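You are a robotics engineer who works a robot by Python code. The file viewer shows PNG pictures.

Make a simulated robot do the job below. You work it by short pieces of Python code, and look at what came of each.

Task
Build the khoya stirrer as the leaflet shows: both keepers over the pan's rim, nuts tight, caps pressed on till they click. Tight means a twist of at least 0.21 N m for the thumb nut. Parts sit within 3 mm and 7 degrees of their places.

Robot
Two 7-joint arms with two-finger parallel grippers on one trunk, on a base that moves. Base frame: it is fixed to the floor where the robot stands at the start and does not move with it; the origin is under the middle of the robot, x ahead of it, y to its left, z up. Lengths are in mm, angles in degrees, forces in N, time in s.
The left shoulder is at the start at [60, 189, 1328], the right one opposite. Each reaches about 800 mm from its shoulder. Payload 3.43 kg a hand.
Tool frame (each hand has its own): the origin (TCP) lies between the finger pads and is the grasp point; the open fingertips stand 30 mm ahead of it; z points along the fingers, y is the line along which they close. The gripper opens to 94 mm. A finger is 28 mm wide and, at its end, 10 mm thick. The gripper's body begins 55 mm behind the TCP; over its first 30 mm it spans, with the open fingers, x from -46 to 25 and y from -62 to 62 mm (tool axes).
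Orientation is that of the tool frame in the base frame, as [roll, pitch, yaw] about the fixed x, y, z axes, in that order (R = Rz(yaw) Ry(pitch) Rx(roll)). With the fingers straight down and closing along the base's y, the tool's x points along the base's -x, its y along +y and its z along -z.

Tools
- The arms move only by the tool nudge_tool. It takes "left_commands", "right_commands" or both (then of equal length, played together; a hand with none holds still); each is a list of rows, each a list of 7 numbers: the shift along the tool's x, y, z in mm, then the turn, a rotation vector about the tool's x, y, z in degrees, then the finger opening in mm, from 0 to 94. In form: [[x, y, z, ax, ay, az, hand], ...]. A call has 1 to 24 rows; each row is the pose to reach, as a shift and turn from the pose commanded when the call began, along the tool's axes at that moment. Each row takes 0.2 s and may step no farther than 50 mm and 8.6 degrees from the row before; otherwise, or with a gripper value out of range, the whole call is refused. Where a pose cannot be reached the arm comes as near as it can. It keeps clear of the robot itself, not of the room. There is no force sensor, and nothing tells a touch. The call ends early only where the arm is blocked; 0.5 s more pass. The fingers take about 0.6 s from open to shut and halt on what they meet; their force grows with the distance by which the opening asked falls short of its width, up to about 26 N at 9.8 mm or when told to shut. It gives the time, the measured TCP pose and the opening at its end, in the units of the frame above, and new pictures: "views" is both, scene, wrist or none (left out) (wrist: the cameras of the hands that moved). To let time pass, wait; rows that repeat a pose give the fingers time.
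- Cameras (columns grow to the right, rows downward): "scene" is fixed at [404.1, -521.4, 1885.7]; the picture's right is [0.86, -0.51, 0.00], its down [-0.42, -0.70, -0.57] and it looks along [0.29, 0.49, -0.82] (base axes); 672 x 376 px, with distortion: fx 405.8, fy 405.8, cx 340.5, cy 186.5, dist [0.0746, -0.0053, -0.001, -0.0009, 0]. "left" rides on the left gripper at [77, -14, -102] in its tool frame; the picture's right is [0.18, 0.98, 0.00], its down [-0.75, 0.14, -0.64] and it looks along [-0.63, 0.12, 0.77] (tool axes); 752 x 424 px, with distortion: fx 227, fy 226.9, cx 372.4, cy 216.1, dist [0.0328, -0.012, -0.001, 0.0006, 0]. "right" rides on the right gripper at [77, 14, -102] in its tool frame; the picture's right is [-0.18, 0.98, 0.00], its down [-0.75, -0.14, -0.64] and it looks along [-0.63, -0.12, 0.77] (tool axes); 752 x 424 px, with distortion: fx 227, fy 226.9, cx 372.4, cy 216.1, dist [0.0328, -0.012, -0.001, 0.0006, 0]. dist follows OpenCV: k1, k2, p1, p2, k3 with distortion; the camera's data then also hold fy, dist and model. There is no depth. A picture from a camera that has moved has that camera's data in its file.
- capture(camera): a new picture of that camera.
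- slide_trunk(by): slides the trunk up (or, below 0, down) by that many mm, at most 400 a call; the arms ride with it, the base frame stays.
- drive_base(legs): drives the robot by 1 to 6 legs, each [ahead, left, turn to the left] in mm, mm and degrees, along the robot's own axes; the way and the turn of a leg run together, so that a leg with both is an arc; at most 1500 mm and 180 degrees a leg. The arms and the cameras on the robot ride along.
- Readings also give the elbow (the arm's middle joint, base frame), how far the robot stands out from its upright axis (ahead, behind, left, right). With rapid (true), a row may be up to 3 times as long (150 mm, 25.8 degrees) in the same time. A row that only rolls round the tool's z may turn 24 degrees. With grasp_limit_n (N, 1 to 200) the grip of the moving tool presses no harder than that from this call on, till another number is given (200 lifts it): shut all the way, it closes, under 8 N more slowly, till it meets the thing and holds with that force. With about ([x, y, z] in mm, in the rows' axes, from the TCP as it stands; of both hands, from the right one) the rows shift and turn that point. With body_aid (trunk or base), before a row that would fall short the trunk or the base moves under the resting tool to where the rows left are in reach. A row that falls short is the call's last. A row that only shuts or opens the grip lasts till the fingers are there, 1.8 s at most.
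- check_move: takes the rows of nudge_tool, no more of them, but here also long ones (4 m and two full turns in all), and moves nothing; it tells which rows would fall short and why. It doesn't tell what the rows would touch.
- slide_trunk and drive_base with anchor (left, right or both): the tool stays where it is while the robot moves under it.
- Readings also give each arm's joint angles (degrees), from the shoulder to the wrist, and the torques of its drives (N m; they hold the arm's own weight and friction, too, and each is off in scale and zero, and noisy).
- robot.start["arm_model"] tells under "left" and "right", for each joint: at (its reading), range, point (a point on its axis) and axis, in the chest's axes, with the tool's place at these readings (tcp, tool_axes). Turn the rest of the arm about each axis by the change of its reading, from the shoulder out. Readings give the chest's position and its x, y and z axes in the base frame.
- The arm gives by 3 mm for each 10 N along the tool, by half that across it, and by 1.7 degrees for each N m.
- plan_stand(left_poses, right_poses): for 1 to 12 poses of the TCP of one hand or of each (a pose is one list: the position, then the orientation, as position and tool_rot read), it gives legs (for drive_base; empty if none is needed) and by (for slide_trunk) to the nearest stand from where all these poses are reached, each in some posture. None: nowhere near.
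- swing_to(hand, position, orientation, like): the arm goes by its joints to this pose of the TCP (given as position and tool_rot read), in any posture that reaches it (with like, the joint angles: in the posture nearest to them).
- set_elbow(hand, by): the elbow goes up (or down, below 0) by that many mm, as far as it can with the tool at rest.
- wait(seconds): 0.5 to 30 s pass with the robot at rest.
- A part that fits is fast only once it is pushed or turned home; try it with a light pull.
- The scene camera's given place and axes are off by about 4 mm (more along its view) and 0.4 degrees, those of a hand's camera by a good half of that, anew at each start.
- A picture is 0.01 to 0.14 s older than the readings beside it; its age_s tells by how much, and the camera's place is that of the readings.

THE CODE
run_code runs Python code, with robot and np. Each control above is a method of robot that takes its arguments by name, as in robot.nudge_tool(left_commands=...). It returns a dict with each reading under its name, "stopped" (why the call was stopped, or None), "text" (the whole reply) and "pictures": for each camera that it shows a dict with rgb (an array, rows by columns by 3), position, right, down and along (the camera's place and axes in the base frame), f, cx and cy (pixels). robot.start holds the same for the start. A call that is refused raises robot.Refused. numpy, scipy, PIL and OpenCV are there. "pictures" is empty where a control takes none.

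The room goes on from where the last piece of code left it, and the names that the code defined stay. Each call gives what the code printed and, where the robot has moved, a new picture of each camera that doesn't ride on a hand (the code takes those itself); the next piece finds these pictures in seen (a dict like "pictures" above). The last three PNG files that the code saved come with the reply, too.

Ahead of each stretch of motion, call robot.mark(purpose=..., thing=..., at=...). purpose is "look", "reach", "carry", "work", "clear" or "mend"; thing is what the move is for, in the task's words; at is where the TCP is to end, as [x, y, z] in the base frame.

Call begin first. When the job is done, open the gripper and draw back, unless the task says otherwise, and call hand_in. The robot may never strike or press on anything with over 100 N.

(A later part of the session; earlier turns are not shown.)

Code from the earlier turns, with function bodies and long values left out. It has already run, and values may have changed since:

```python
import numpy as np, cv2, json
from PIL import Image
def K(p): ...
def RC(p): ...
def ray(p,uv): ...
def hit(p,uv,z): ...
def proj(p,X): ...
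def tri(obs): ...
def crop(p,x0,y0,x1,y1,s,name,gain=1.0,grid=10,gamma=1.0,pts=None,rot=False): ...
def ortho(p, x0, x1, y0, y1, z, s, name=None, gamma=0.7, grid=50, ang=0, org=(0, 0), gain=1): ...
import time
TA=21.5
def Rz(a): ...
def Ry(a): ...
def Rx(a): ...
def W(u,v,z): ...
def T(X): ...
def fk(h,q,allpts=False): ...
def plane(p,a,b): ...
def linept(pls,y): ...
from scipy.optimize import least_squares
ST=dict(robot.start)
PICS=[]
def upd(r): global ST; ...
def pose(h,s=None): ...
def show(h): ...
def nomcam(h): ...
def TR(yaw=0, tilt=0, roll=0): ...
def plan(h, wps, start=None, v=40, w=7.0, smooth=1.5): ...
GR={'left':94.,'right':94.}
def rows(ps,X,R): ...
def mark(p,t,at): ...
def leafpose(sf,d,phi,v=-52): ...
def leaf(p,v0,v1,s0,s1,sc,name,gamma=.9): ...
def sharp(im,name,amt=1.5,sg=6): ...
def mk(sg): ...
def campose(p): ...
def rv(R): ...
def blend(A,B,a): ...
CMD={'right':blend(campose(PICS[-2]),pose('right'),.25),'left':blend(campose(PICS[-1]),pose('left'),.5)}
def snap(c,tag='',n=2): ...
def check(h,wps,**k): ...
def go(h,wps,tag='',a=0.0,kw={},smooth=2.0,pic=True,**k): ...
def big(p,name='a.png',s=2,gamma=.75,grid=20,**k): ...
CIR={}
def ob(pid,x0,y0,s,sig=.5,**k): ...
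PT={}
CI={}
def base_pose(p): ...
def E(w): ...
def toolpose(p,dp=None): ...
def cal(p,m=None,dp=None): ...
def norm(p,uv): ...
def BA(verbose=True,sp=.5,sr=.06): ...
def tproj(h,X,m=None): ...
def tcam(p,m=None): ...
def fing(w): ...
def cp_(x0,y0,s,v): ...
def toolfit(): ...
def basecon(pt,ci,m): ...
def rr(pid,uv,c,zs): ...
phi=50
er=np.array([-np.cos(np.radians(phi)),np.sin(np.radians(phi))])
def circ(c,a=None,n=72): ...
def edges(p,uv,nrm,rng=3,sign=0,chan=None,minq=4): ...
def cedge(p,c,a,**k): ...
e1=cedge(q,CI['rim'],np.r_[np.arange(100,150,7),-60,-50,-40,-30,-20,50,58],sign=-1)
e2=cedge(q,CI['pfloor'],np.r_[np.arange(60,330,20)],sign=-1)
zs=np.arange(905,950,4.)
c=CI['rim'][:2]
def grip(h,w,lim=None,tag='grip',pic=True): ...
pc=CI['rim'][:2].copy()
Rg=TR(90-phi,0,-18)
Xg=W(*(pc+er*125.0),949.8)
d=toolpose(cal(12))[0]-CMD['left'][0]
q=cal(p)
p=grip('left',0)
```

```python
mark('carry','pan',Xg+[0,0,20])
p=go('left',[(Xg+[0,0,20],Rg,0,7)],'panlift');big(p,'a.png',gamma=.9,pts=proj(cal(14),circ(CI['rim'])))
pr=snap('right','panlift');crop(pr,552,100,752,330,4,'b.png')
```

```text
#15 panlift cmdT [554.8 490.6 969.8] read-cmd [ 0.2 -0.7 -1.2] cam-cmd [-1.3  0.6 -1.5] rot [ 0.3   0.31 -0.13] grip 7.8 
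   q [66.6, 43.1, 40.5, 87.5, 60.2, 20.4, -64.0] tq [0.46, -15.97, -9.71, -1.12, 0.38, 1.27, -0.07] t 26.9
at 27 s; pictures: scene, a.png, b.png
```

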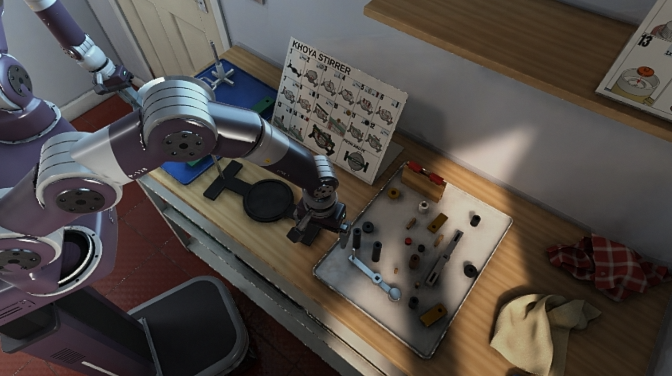

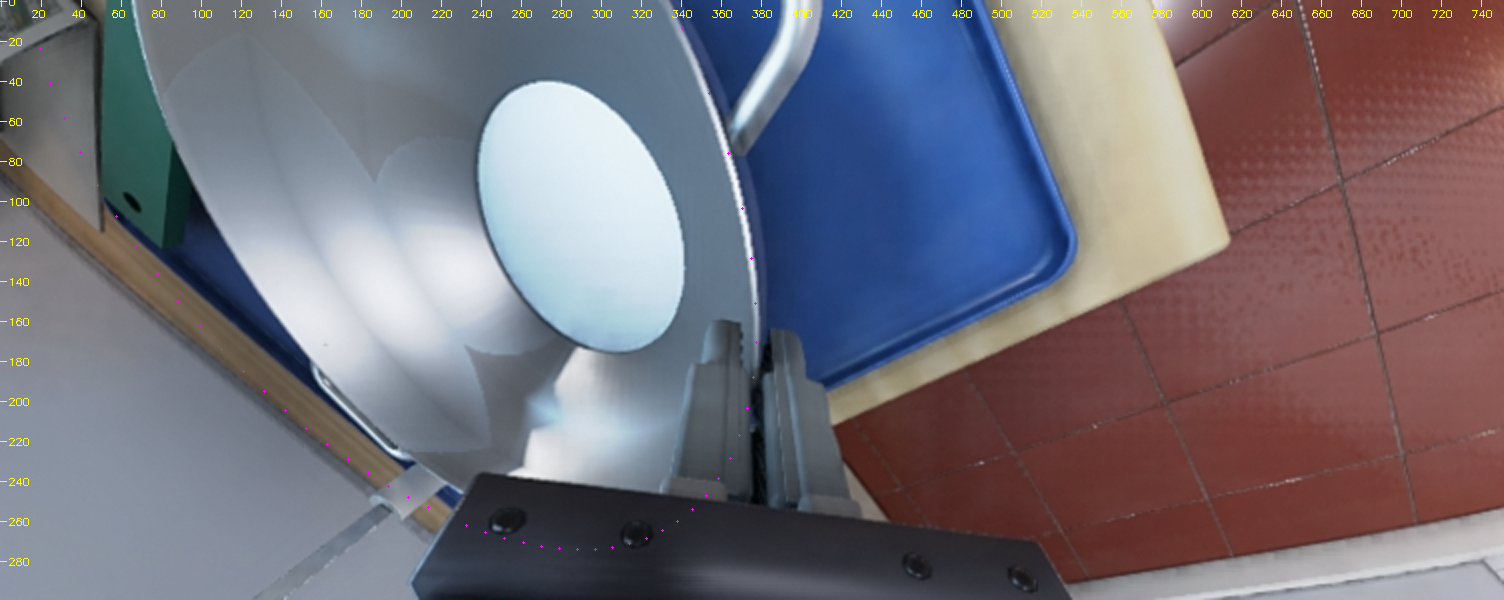

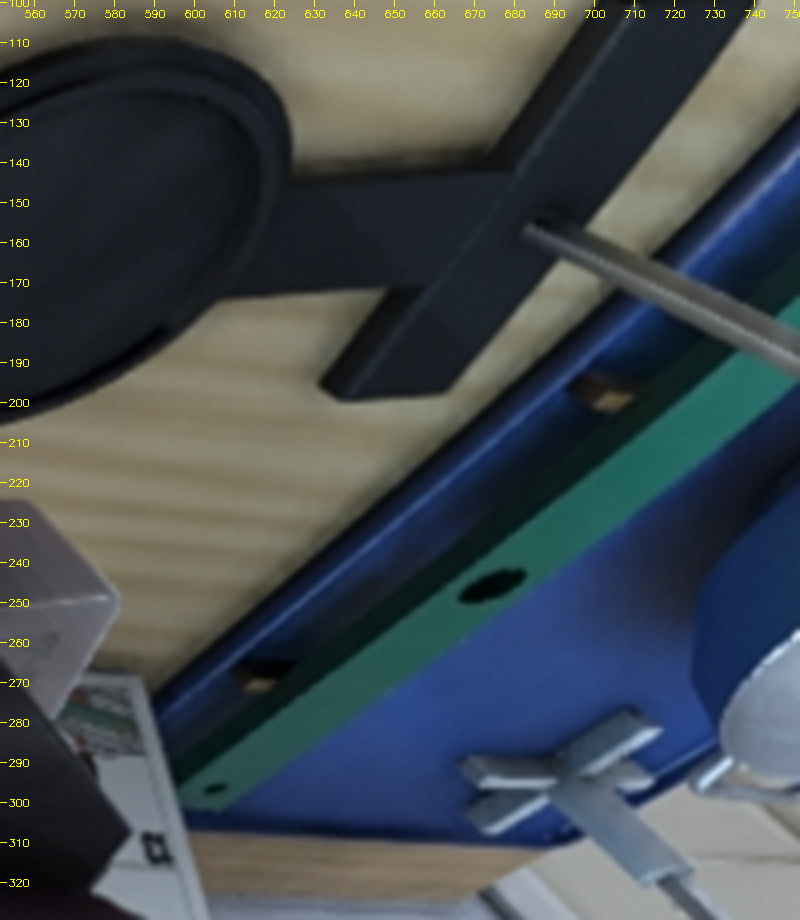

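```python
def jac(h,q):
    X,R,pts,axs=fk(h,q,True);C=np.array(ST['chest axes']).T
    return np.vstack([(np.cross(axs,X-pts)@C.T).T/1000,(axs@C.T).T])
for i in(12,13,14,15): print(PICS[i]['q'],PICS[i]['tq'])
J=jac('left',PICS[15]['q']);print(J)
for ref in(13,14):
    d=np.array(PICS[15]['tq'])-PICS[ref]['tq']+np.array([0,-.3,0,0,0,0,0])
    e3=W(*er,0);ax=np.cross([0,0,1],e3)
    A=np.c_[J[2],ax@J[3:]];w=1/np.array([.5,.6,.5,.3,.1,.1,.1]);s=np.linalg.lstsq(A*w[:,None],d*w,rcond=None)[0];print(s,A@s-d)
def pancirc(x,k,a):
    # x: rim centre (world), tilt rotvec xy
    c=[0,0,0,124.7] if k=='rim' else [0,0,-77.0,58.7];a=np.radians(np.array(a,float))
    return x[:3]+np.c_[c[3]*np.cos(a+np.radians(TA)),c[3]*np.sin(a+np.radians(TA)),np.full(len(a),c[2])]@E([x[3],x[4],0]).T
def fitpan(q,x,angs,rngs=(8,4,2),name='a.png'):
    for rng in rngs:
        obs=[]
        for k,a in angs.items():
            a=np.array(a,float);uv=proj(q,pancirc(x,k,a));tg=proj(q,pancirc(x,k,a+.5))-uv;n=np.c_[-tg[:,1],tg[:,0]];n/=np.linalg.norm(n,axis=1)[:,None]
            n*=np.sign(((uv-proj(q,pancirc(x,k,np.arange(0,360,30)).mean(0)))*n).sum(1))[:,None]
            e,qq=edges(q,uv,n,rng=rng,sign=-1);obs.append((k,a[qq>0],e[qq>0],n[qq>0]))
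        f=lambda x:np.concatenate([((proj(q,pancirc(x,k,a))-e)*n).sum(1) for k,a,e,n in obs])
        s=least_squares(f,x,loss='cauchy',f_scale=.7);x=s.x
    print('pan',T(x[:3]),'tilt',T([x[3],x[4],0])[:2],'res',np.abs(s.fun).mean().round(2),len(s.fun),'low',pancirc(x,'f',np.arange(0,360,10))[:,2].min().round(1))
    big(q,name,gamma=.9,pts=proj(q,np.r_[pancirc(x,'rim',np.arange(0,360,4)),pancirc(x,'f',np.arange(0,360,10))]));return x
ANG={'rim':np.r_[np.arange(140,165,5),np.arange(-70,-15,6)],'f':np.arange(40,330,15)}
x14=fitpan(cal(14),np.r_[W(*CI['rim'][:3]),0,0],ANG,name='b.png')
axw=np.cross(W(*er,0),[0,0,1])
x15=fitpan(cal(15),np.r_[W(*CI['rim'][:3])+[0,0,5],(axw*6.5)[:2]],ANG,rngs=(12,8,4,2))
```

```text
[74.1, 40.8, 40.3, 87.1, 56.5, 29.7, -66.4] [-0.11, -12.59, -8.27, -0.99, 0.11, 0.34, -0.13]
[66.8, 45.8, 43.2, 82.5, 60.9, 20.6, -64.8] [0.39, -12.9, -8.31, -0.96, 0.04, 0.28, -0.14]
[66.4, 45.6, 43.2, 82.8, 60.9, 20.0, -64.5] [0.03, -12.92, -7.54, -0.49, 0.24, 0.15, -0.02]
[66.6, 43.1, 40.5, 87.5, 60.2, 20.4, -64.0] [0.46, -15.97, -9.71, -1.12, 0.38, 1.27, -0.07]
[[-0.29 -0.14 -0.19 -0.18  0.06  0.11  0.  ]
 [ 0.19 -0.33 -0.44 -0.42  0.04 -0.16 -0.  ]
 [-0.   -0.34 -0.23 -0.07  0.01  0.06  0.  ]
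 [ 0.   -0.92 -0.92 -0.92 -0.06 -0.8  -0.27]
 [ 0.    0.4   0.4   0.4  -0.14 -0.59  0.15]
 [ 1.    0.    0.    0.    0.99 -0.13  0.95]]
[8.02 0.64] [-0.07  0.7  -0.4  -0.34 -0.17  0.03 -0.07]
[9.84 0.63] [-0.43  0.06 -0.05 -0.    0.05 -0.01  0.05]
pan [635.91 398.9  946.17] tilt [-0.93 -0.45] res 0.28 35 low 868.1
pan [637.06 398.04 951.58] tilt [4.09 3.84] res 0.3 35 low 869.2
at 27 s; pictures: b.png, a.png
```

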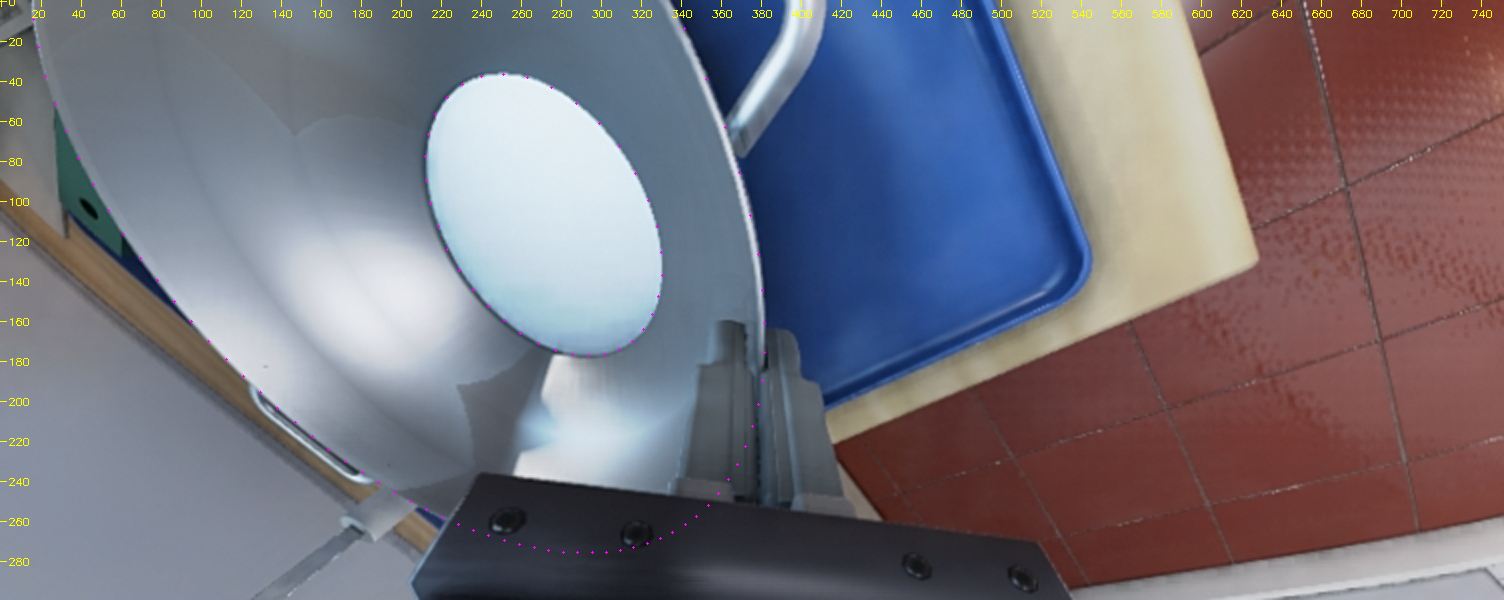

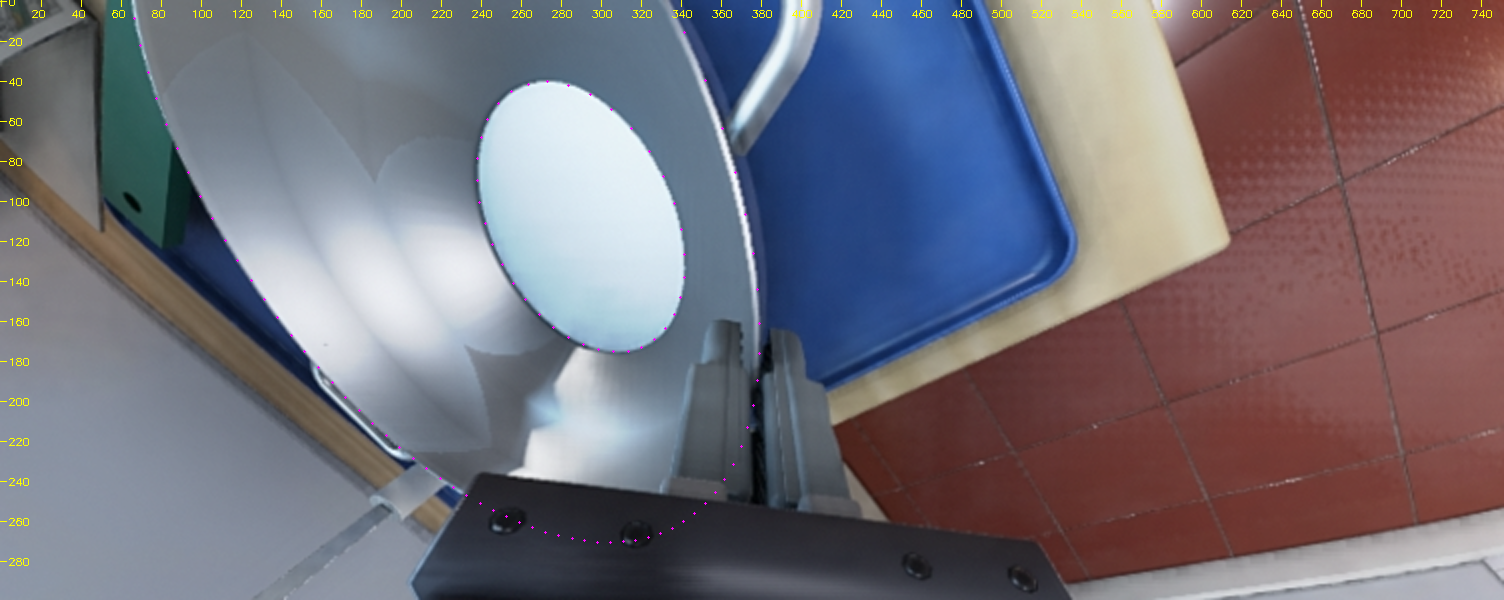

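```python
def run2(pl,pr,kw={}):
    n=max(len(pl),len(pr));pl=pl+[pl[-1]]*(n-len(pl));pr=pr+[pr[-1]]*(n-len(pr))
    nch=int(np.ceil(n/24));sz=int(np.ceil(n/nch))
    for i in range(0,n,sz):
        a,b=pl[i:i+sz],pr[i:i+sz]
        r=upd(robot.nudge_tool(left_commands=rows(a,*CMD['left']),right_commands=rows(b,*CMD['right']),**kw))
        CMD['left']=a[-1][:2];CMD['right']=b[-1][:2];GR['left']=a[-1][2];GR['right']=b[-1][2]
        if r.get('stopped'):
            print(r['text']);CMD['left']=pose('left');CMD['right']=pose('right');raise RuntimeError('stopped')
    return r
def rep(h,tag='',a=0):
    p=snap(h,tag);C=campose(p);M=pose(h);X,R=CMD[h]
    print(f"#{p['id']} {h} {tag} cmdT",T(X).round(1),'read-cmd',T(M[0]-X).round(1),'cam-cmd',T(C[0]-X).round(1),'rot',T(rv(C[1]@R.T)).round(2),'grip',ST[h+'_grip_width'],'\n   q',ST[h+'_joint angles'],'tq',ST[h+'_joint torques'],'t',ST['time'])
    if a: CMD[h]=blend(CMD[h],blend(C,M,.35),a);p['cmd']=CMD[h]
    return p
def pl_(h,wps,smooth=2.0,**k): return plan(h,wps,start=(*CMD[h],GR[h]),smooth=smooth,**k)
pc=np.array([636,397.]);err_=np.array([np.cos(np.radians(235)),np.sin(np.radians(235))])
Rr=TR(-35,0,20);Xr=W(*(pc+err_*125.0),950.2);prer=Xr-60*Rr[:,2]
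wr=[(W(500,-290,1110),TR(10),90),(W(505,130,1110),TR(-25,0,12),60),(W(535,255,1060),Rr,48),(prer,Rr,44,25)]
check('right',wr+[(Xr,Rr,24)])
PL=pl_('left',[(Xg,Rg,0,7)]);PR=pl_('right',wr)
print(robot.check_move(left_commands=rows((PL+[PL[-1]]*30)[:len(PR)],*CMD['left']),right_commands=rows(PR,*CMD['right']))['text'],len(PR))
```

```text
21 every row is in reach
every row is in reach 20
at 27 s; pictures: scene
```

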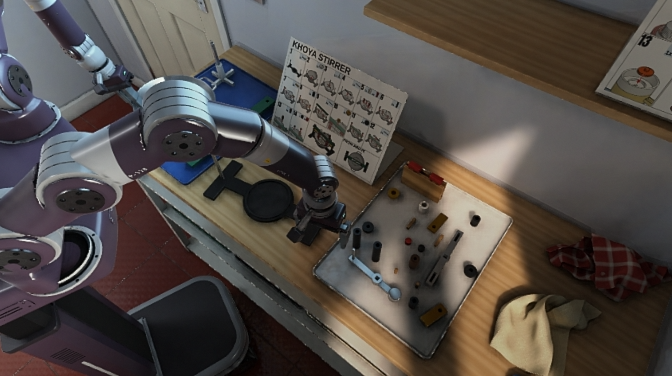

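```python
mark('mend','pan',Xr)
run2(PL,PR);time.sleep(.8)
pl=rep('left','pan4');pr=rep('right','pan4',a=.5)
x17=fitpan(cal(pl),np.r_[W(636,398,946),0,0],ANG,name='b.png')
q=cal(pr);big(q,'a.png',gamma=.9,pts=proj(q,np.r_[pancirc(x17,'rim',np.arange(0,360,4)),pancirc(x17,'f',np.arange(0,360,10))]))
```

```text
#17 left pan4 cmdT [554.8 490.6 949.8] read-cmd [0.5 0.7 1.9] cam-cmd [-0.2  0.9  2.7] rot [0.18 0.04 0.17] grip 5.5 
   q [66.6, 45.2, 42.9, 83.8, 63.1, 20.1, -66.7] tq [0.15, -13.19, -8.84, -0.37, 0.03, 1.04, -0.02] t 32.0
#18 right pan4 cmdT [ 552.5  277.8 1006.6] read-cmd [ 0.4  0.  -1. ] cam-cmd [ 0.2 -0.8 -1.5] rot [-0.21 -0.04 -0.07] grip 44.4 
   q [-57.6, 65.5, 4.1, 80.6, 30.3, 12.5, 42.3] tq [0.21, -15.21, -9.06, -3.33, 0.05, -0.1, 0.05] t 32.0
pan [637.43 398.97 945.49] tilt [-0.18 -0.01] res 0.27 35 low 868.3
at 32 s; pictures: scene, b.png, a.png
```

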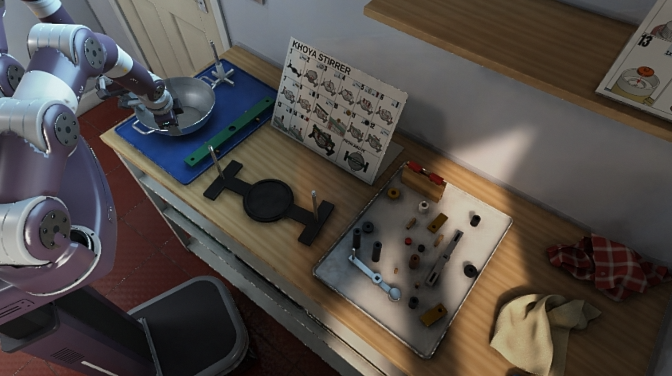

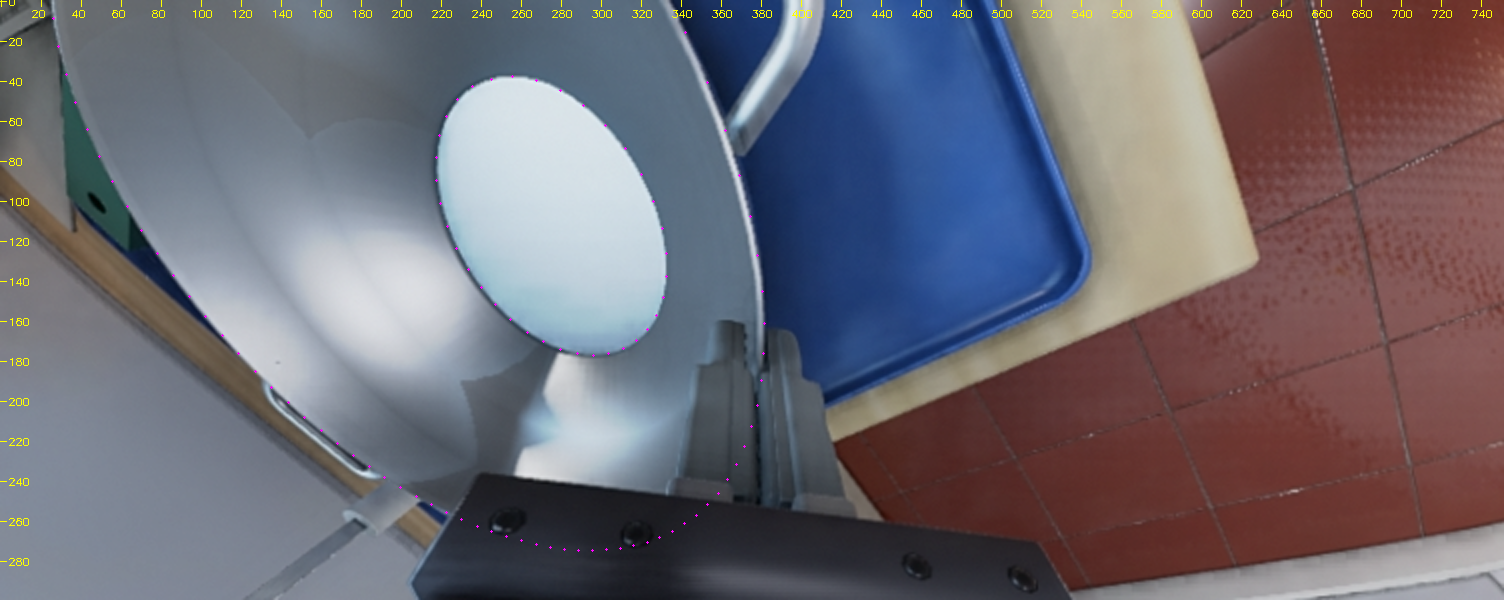

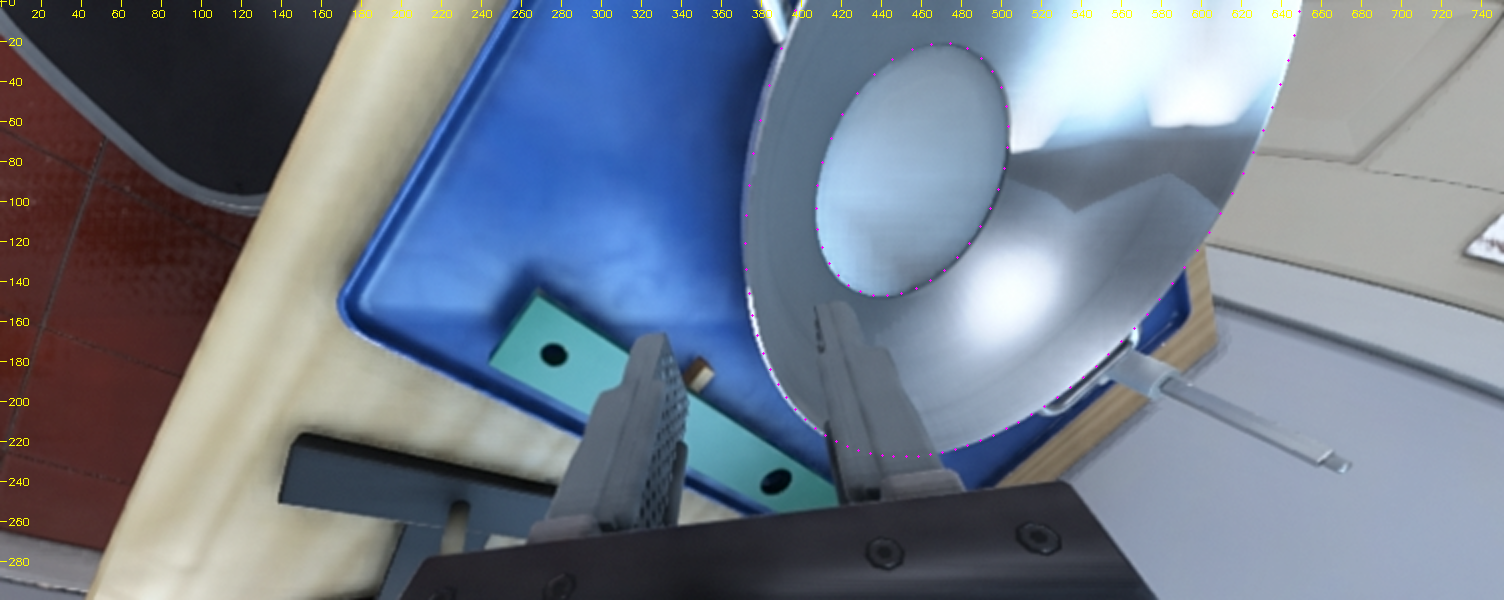

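```python
ANGR={'rim':np.r_[np.arange(200,232,5),np.arange(20,70,6)],'f':np.arange(40,330,15)}
x18=fitpan(cal(pr),x17,ANGR,rngs=(3,2))
pc=(T(x17[:3])[:2]+T(x18[:3])[:2])/2
Xr=W(*(pc+err_*124.9),950.0)
mark('reach','pan',Xr)
run2(pl_('left',[(Xg+[0,0,2],Rg,0,2)]),pl_('right',[(Xr-28*Rr[:,2],Rr,36,25),(Xr,Rr,22,14)]))
p=grip('right',0);pl=rep('left','pan5');pr=rep('right','pan5')
xl=fitpan(cal(pl),x17,ANG,name='b.png');xr=fitpan(cal(pr),x17,ANGR)
```

```text
pan [638.12 397.49 943.92] tilt [ 0.85 -0.5 ] res 0.52 29 low 865.9
#19 grip grip 3.5 read-cmd [-0.9  0.8  1.7] cam-cmd [-1.6  1.   0.8] tq [2.26, -14.68, -7.79, -1.98, 0.04, 0.09, 0.19] t 34.5
#20 left pan5 cmdT [554.8 490.6 951.8] read-cmd [ 0.9 -1.6  2.4] cam-cmd [ 1.3 -0.7  0.6] rot [ 0.23 -0.36 -0.43] grip 5.8 
   q [66.4, 44.5, 43.7, 83.8, 63.7, 20.1, -67.7] tq [1.6, -16.13, -10.87, -2.63, 0.65, 0.31, 0.24] t 34.5
#21 right pan5 cmdT [566.1 295.9 950. ] read-cmd [-0.9  0.8  1.7] cam-cmd [-1.6  1.   0.8] rot [-0.78  0.31  0.13] grip 3.5 
   q [-58.6, 78.9, 0.5, 68.1, 22.5, 15.1, 50.9] tq [2.26, -14.68, -7.79, -1.98, 0.04, 0.09, 0.19] t 34.5
pan [637.35 397.05 946.33] tilt [ 0.32 -0.02] res 0.24 35 low 869.0
pan [638.08 395.83 946.08] tilt [ 1.34 -0.04] res 0.57 29 low 867.7
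at 35 s; pictures: scene, b.png, a.png
```

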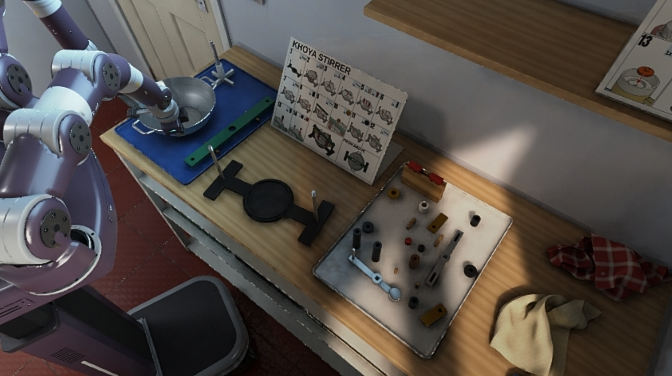

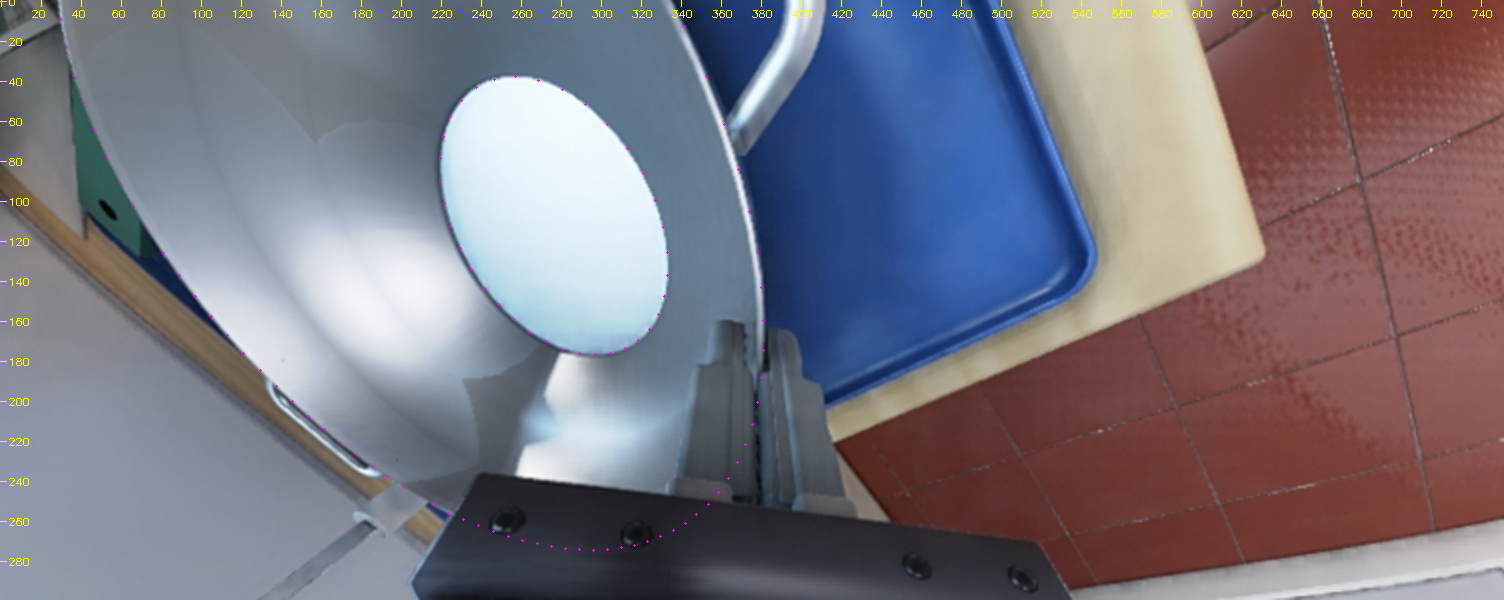

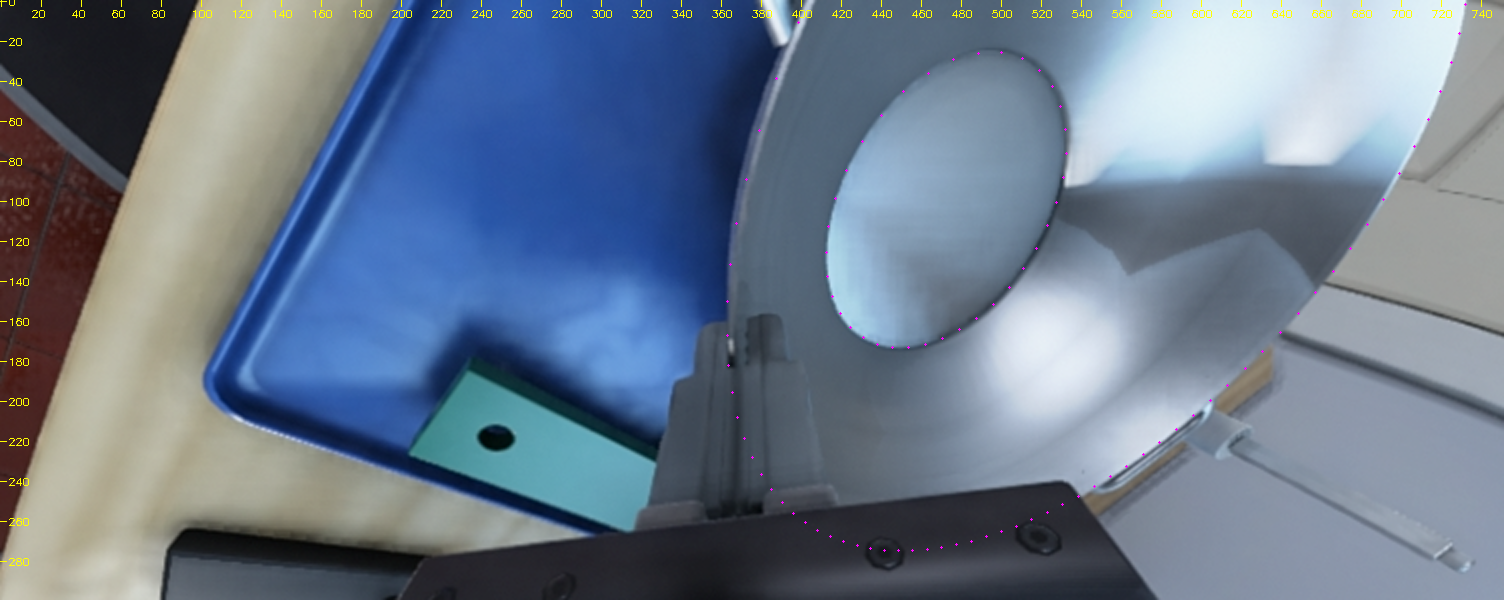

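```python
F0=(W(637.5,396.6,946),Rz(TA-1.4))
adj={'left':W(0.3,-0.8,0.3),'right':W(-0.6,0.9,0.8)}
REL={h:(F0[1].T@(CMD[h][0]+adj[h]-F0[0]),F0[1].T@CMD[h][1]) for h in CMD}
PF=F0
def panplan(wps,smooth=2.5,**k):
    ps=plan('left',wps,start=(*PF,0),smooth=smooth,**k)
    return ps,[[(p[0]+p[1]@REL[h][0],p[1]@REL[h][1],0.) for p in ps] for h in('left','right')]
Rb=Rz(TA+10)
ps,(a,b)=panplan([(W(637,396,1135),F0[1],0),(W(571.4,-58.3,1135),Rb,0),(W(571.4,-58.3,950),Rb,0)],v=45)
print(len(ps),robot.check_move(left_commands=rows(a,*CMD['left']),right_commands=rows(b,*CMD['right']))['text'])
mark('carry','pan',a[-1][0])
ps,(a,b)=panplan([(W(636.5,396.6,976),F0[1],0,9)]);run2(a,b);PF=ps[-1][:2];time.sleep(.8)
pl=rep('left','pan6');pr=rep('right','pan6')
x0=np.r_[PF[0]-[0,0,2],0,0]
xl=fitpan(cal(pl),x0,ANG,name='b.png',rngs=(12,8,4,2));xr=fitpan(cal(pr),xl,ANGR)
```

```text
22 every row is in reach
#22 left pan6 cmdT [554.1 489.8 982.1] read-cmd [ 0.6 -0.7  0. ] cam-cmd [0.2 0.9 0.3] rot [ 0.07 -0.05 -0.52] grip 6.2 
   q [66.5, 40.1, 41.0, 89.4, 59.5, 20.9, -63.5] tq [1.43, -15.74, -11.23, -2.6, 0.81, 0.38, 0.24] t 36.1
#23 right pan6 cmdT [564.5 296.8 980.8] read-cmd [-2.4 -0.9 -0.9] cam-cmd [-0.2 -0.  -1.2] rot [-0.97  0.92  0.14] grip 3.5 
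   q [-58.6, 74.2, 0.5, 71.6, 21.0, 16.7, 52.6] tq [1.88, -17.34, -9.93, -3.64, 0.01, -0.44, 0.1] t 36.1
pan [636.1  396.85 974.74] tilt [0.84 0.26] res 0.25 35 low 896.9
pan [636.96 394.91 976.09] tilt [2.36 0.11] res 0.59 28 low 896.7
at 36 s; pictures: scene, b.png, a.png
```

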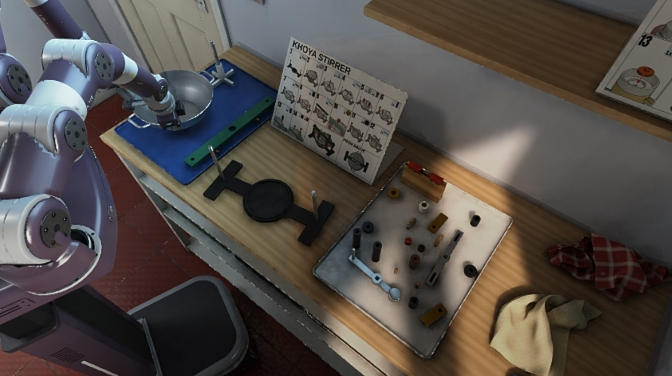

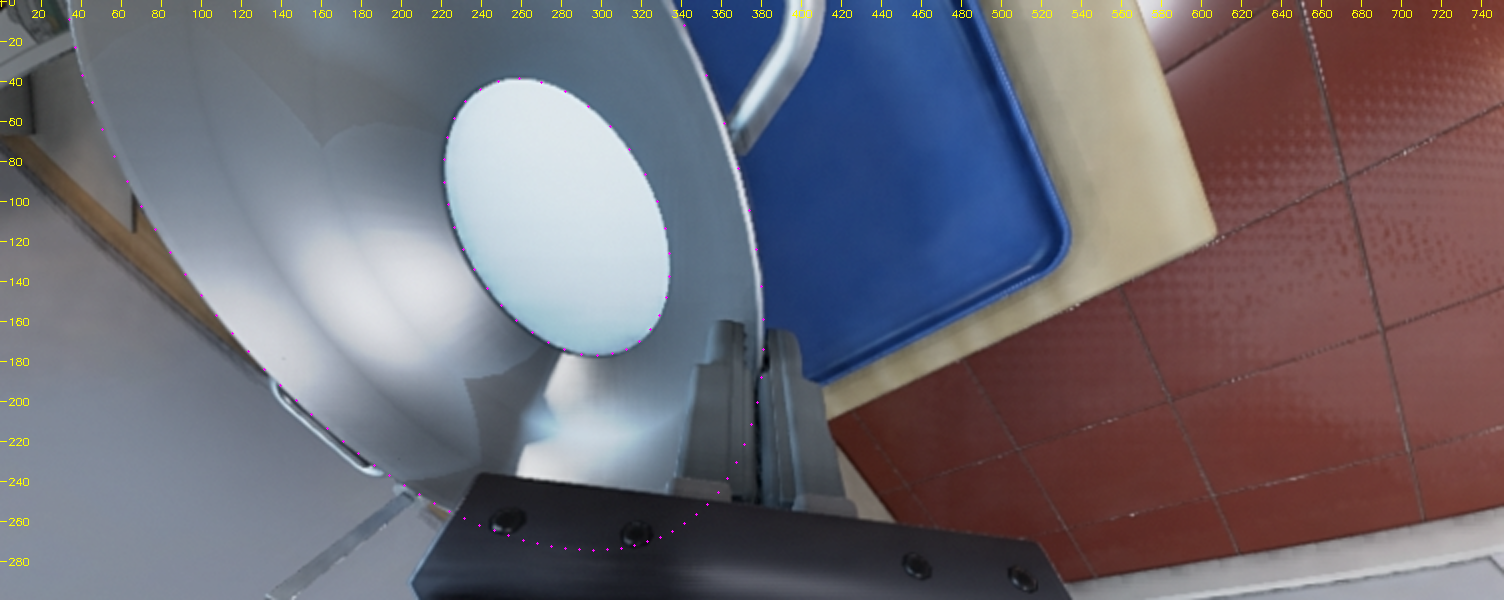

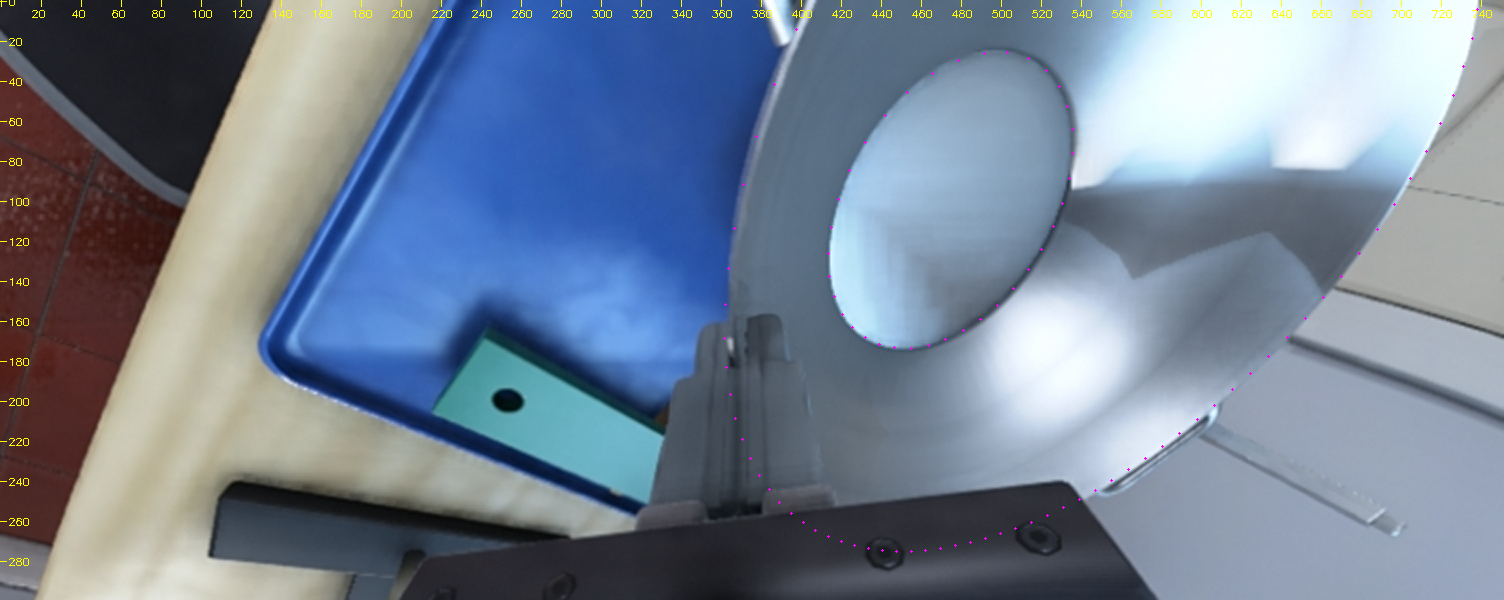

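```python
bc=(PT['rodL1'][:2]+PT['rodR1'][:2])/2;print(bc)
ps,(a,b)=panplan([(W(632,392,1140),F0[1],0,30),(W(*bc,1140),Rb,0,38),(W(*bc,1075),Rb,0,25)],smooth=2.5);print(len(ps))
ps,(a,b)=panplan([(W(632,392,1140),F0[1],0,32),(W(*bc,1140),Rb,0,42),(W(*bc,985),Rb,0,30)],smooth=2.5);print(len(ps))
for p in ps: print(T(p[0]).round(),end=' ')
mark('carry','pan',a[-1][0]-[0,0,33])
run2(a,b);PF=ps[-1][:2];time.sleep(.8)
pl=rep('left','pan7');pr=rep('right','pan7')
x0=np.r_[PF[0]-[0,0,1],0,0]
ANG2={k:v+11 for k,v in ANG.items()};ANGR2={k:v+11 for k,v in ANGR.items()}
xl=fitpan(cal(pl),x0,ANG2,name='b.png',rngs=(8,4,2));xr=fitpan(cal(pr),xl,ANGR2)
```

```text
[571.34 -57.94]
23
24
[636. 396. 983.] [ 636.  396. 1001.] [ 635.  395. 1030.] [ 634.  394. 1062.] [ 633.  393. 1093.] [ 632.  387. 1120.] [ 629.  366. 1136.] [ 624.  330. 1140.] [ 618.  289. 1140.] [ 613.  248. 1140.] [ 607.  207. 1140.] [ 602.  166. 1140.] [ 596.  125. 1140.] [ 591.   84. 1140.] [ 585.   43. 1140.] [ 579.    2. 1140.] [ 575.  -33. 1136.] [ 572.  -53. 1121.] [ 571.  -58. 1095.] [ 571.  -58. 1066.] [ 571.  -58. 1036.] [ 571.  -58. 1009.] [571. -58. 991.] [571. -58. 985.] #24 left pan7 cmdT [472.1  17.1 991.1] read-cmd [-2.6 -1.5 -1.4] cam-cmd [-2.1  1.2 -0.2] rot [ 0.05 -0.23 -0.6 ] grip 5.9 
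   q [-35.7, 3.5, 93.7, 64.9, 95.4, -5.7, 11.7] tq [0.95, -11.62, -10.79, -2.73, 0.2, -0.28, 0.18] t 41.4
#25 right pan7 cmdT [ 520.5 -170.   989.8] read-cmd [-2.7 -1.5 -0.9] cam-cmd [-2.9 -1.8 -0. ] rot [-0.68  0.7   0.23] grip 3.8 
   q [4.1, 57.6, 12.2, 94.7, 50.4, 25.1, -50.2] tq [0.58, -14.69, -8.61, -3.7, 0.52, 0.27, 0.23] t 41.4
pan [569.01 -57.9  984.17] tilt [-0.1  0.4] res 0.25 30 low 906.8
pan [570.72 -59.31 982.09] tilt [ 1.26 -0.76] res 0.62 28 low 903.6
at 41 s; pictures: scene, b.png, a.png
```

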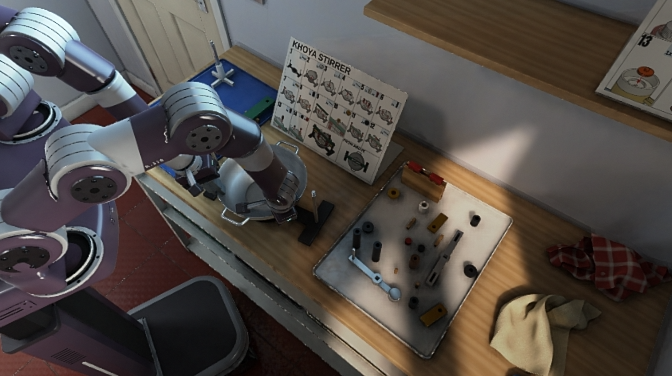

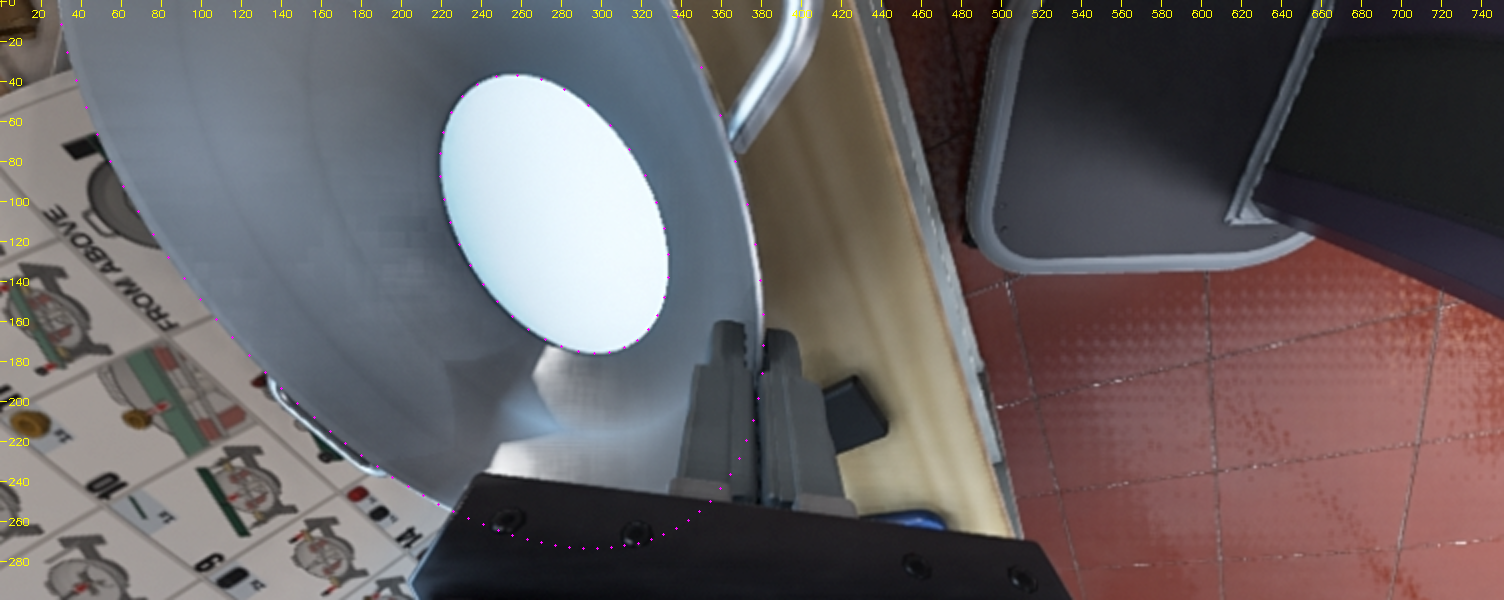

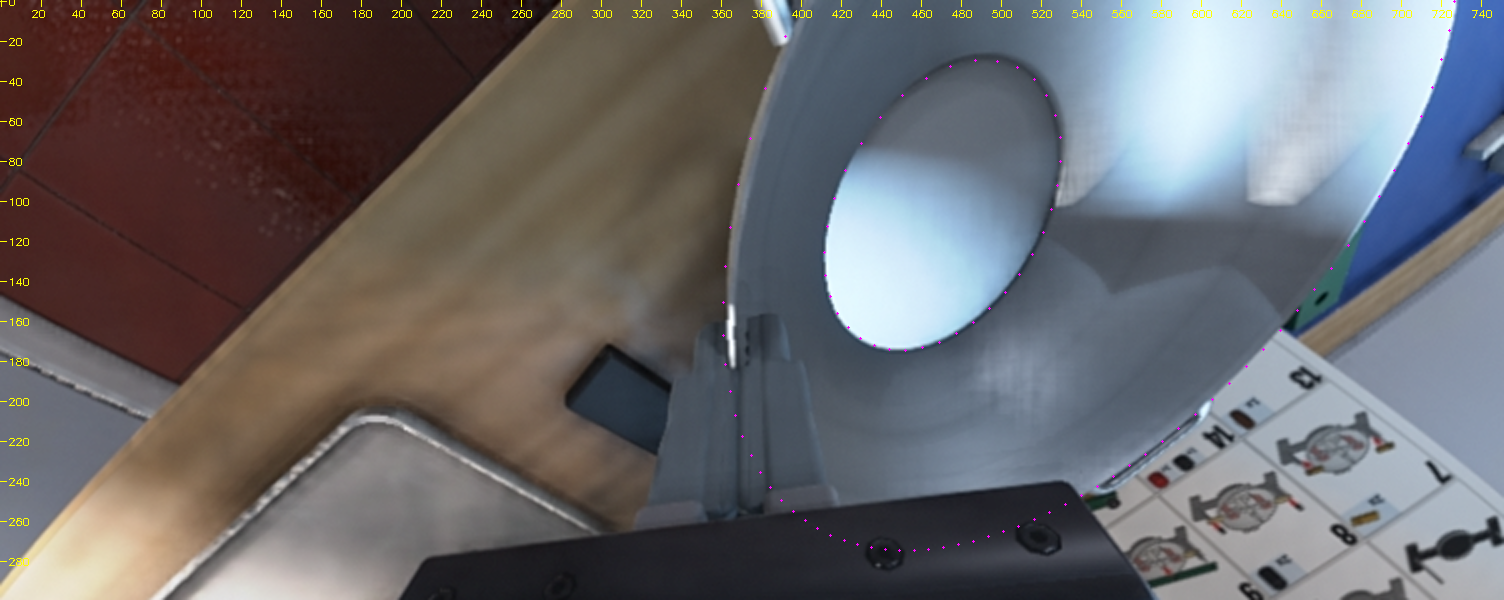

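```python
allp=lambda: np.array([W(*PT[n]) for n in PT])
a=crop(cal(pl),395,170,465,240,9,'a.png',gamma=.6,pts=proj(cal(pl),allp()))
b=crop(cal(pr),270,160,340,230,9,'a.png',gamma=.6,pts=proj(cal(pr),allp()))
Image.fromarray(np.hstack([a,b])).save('a.png')
ims=[]
for i in(9,4,10,11):
    ims.append(ortho(cal(i),-90,90,-90,90,874,4,gamma=.8,gain=2.2,grid=20,ang=TA+10,org=W(*bc,0)[:2]))
Image.fromarray(np.vstack([np.hstack(ims[:2]),np.hstack(ims[2:])])).save('b.png')
```

```text
at 41 s; pictures: a.png, b.png
```

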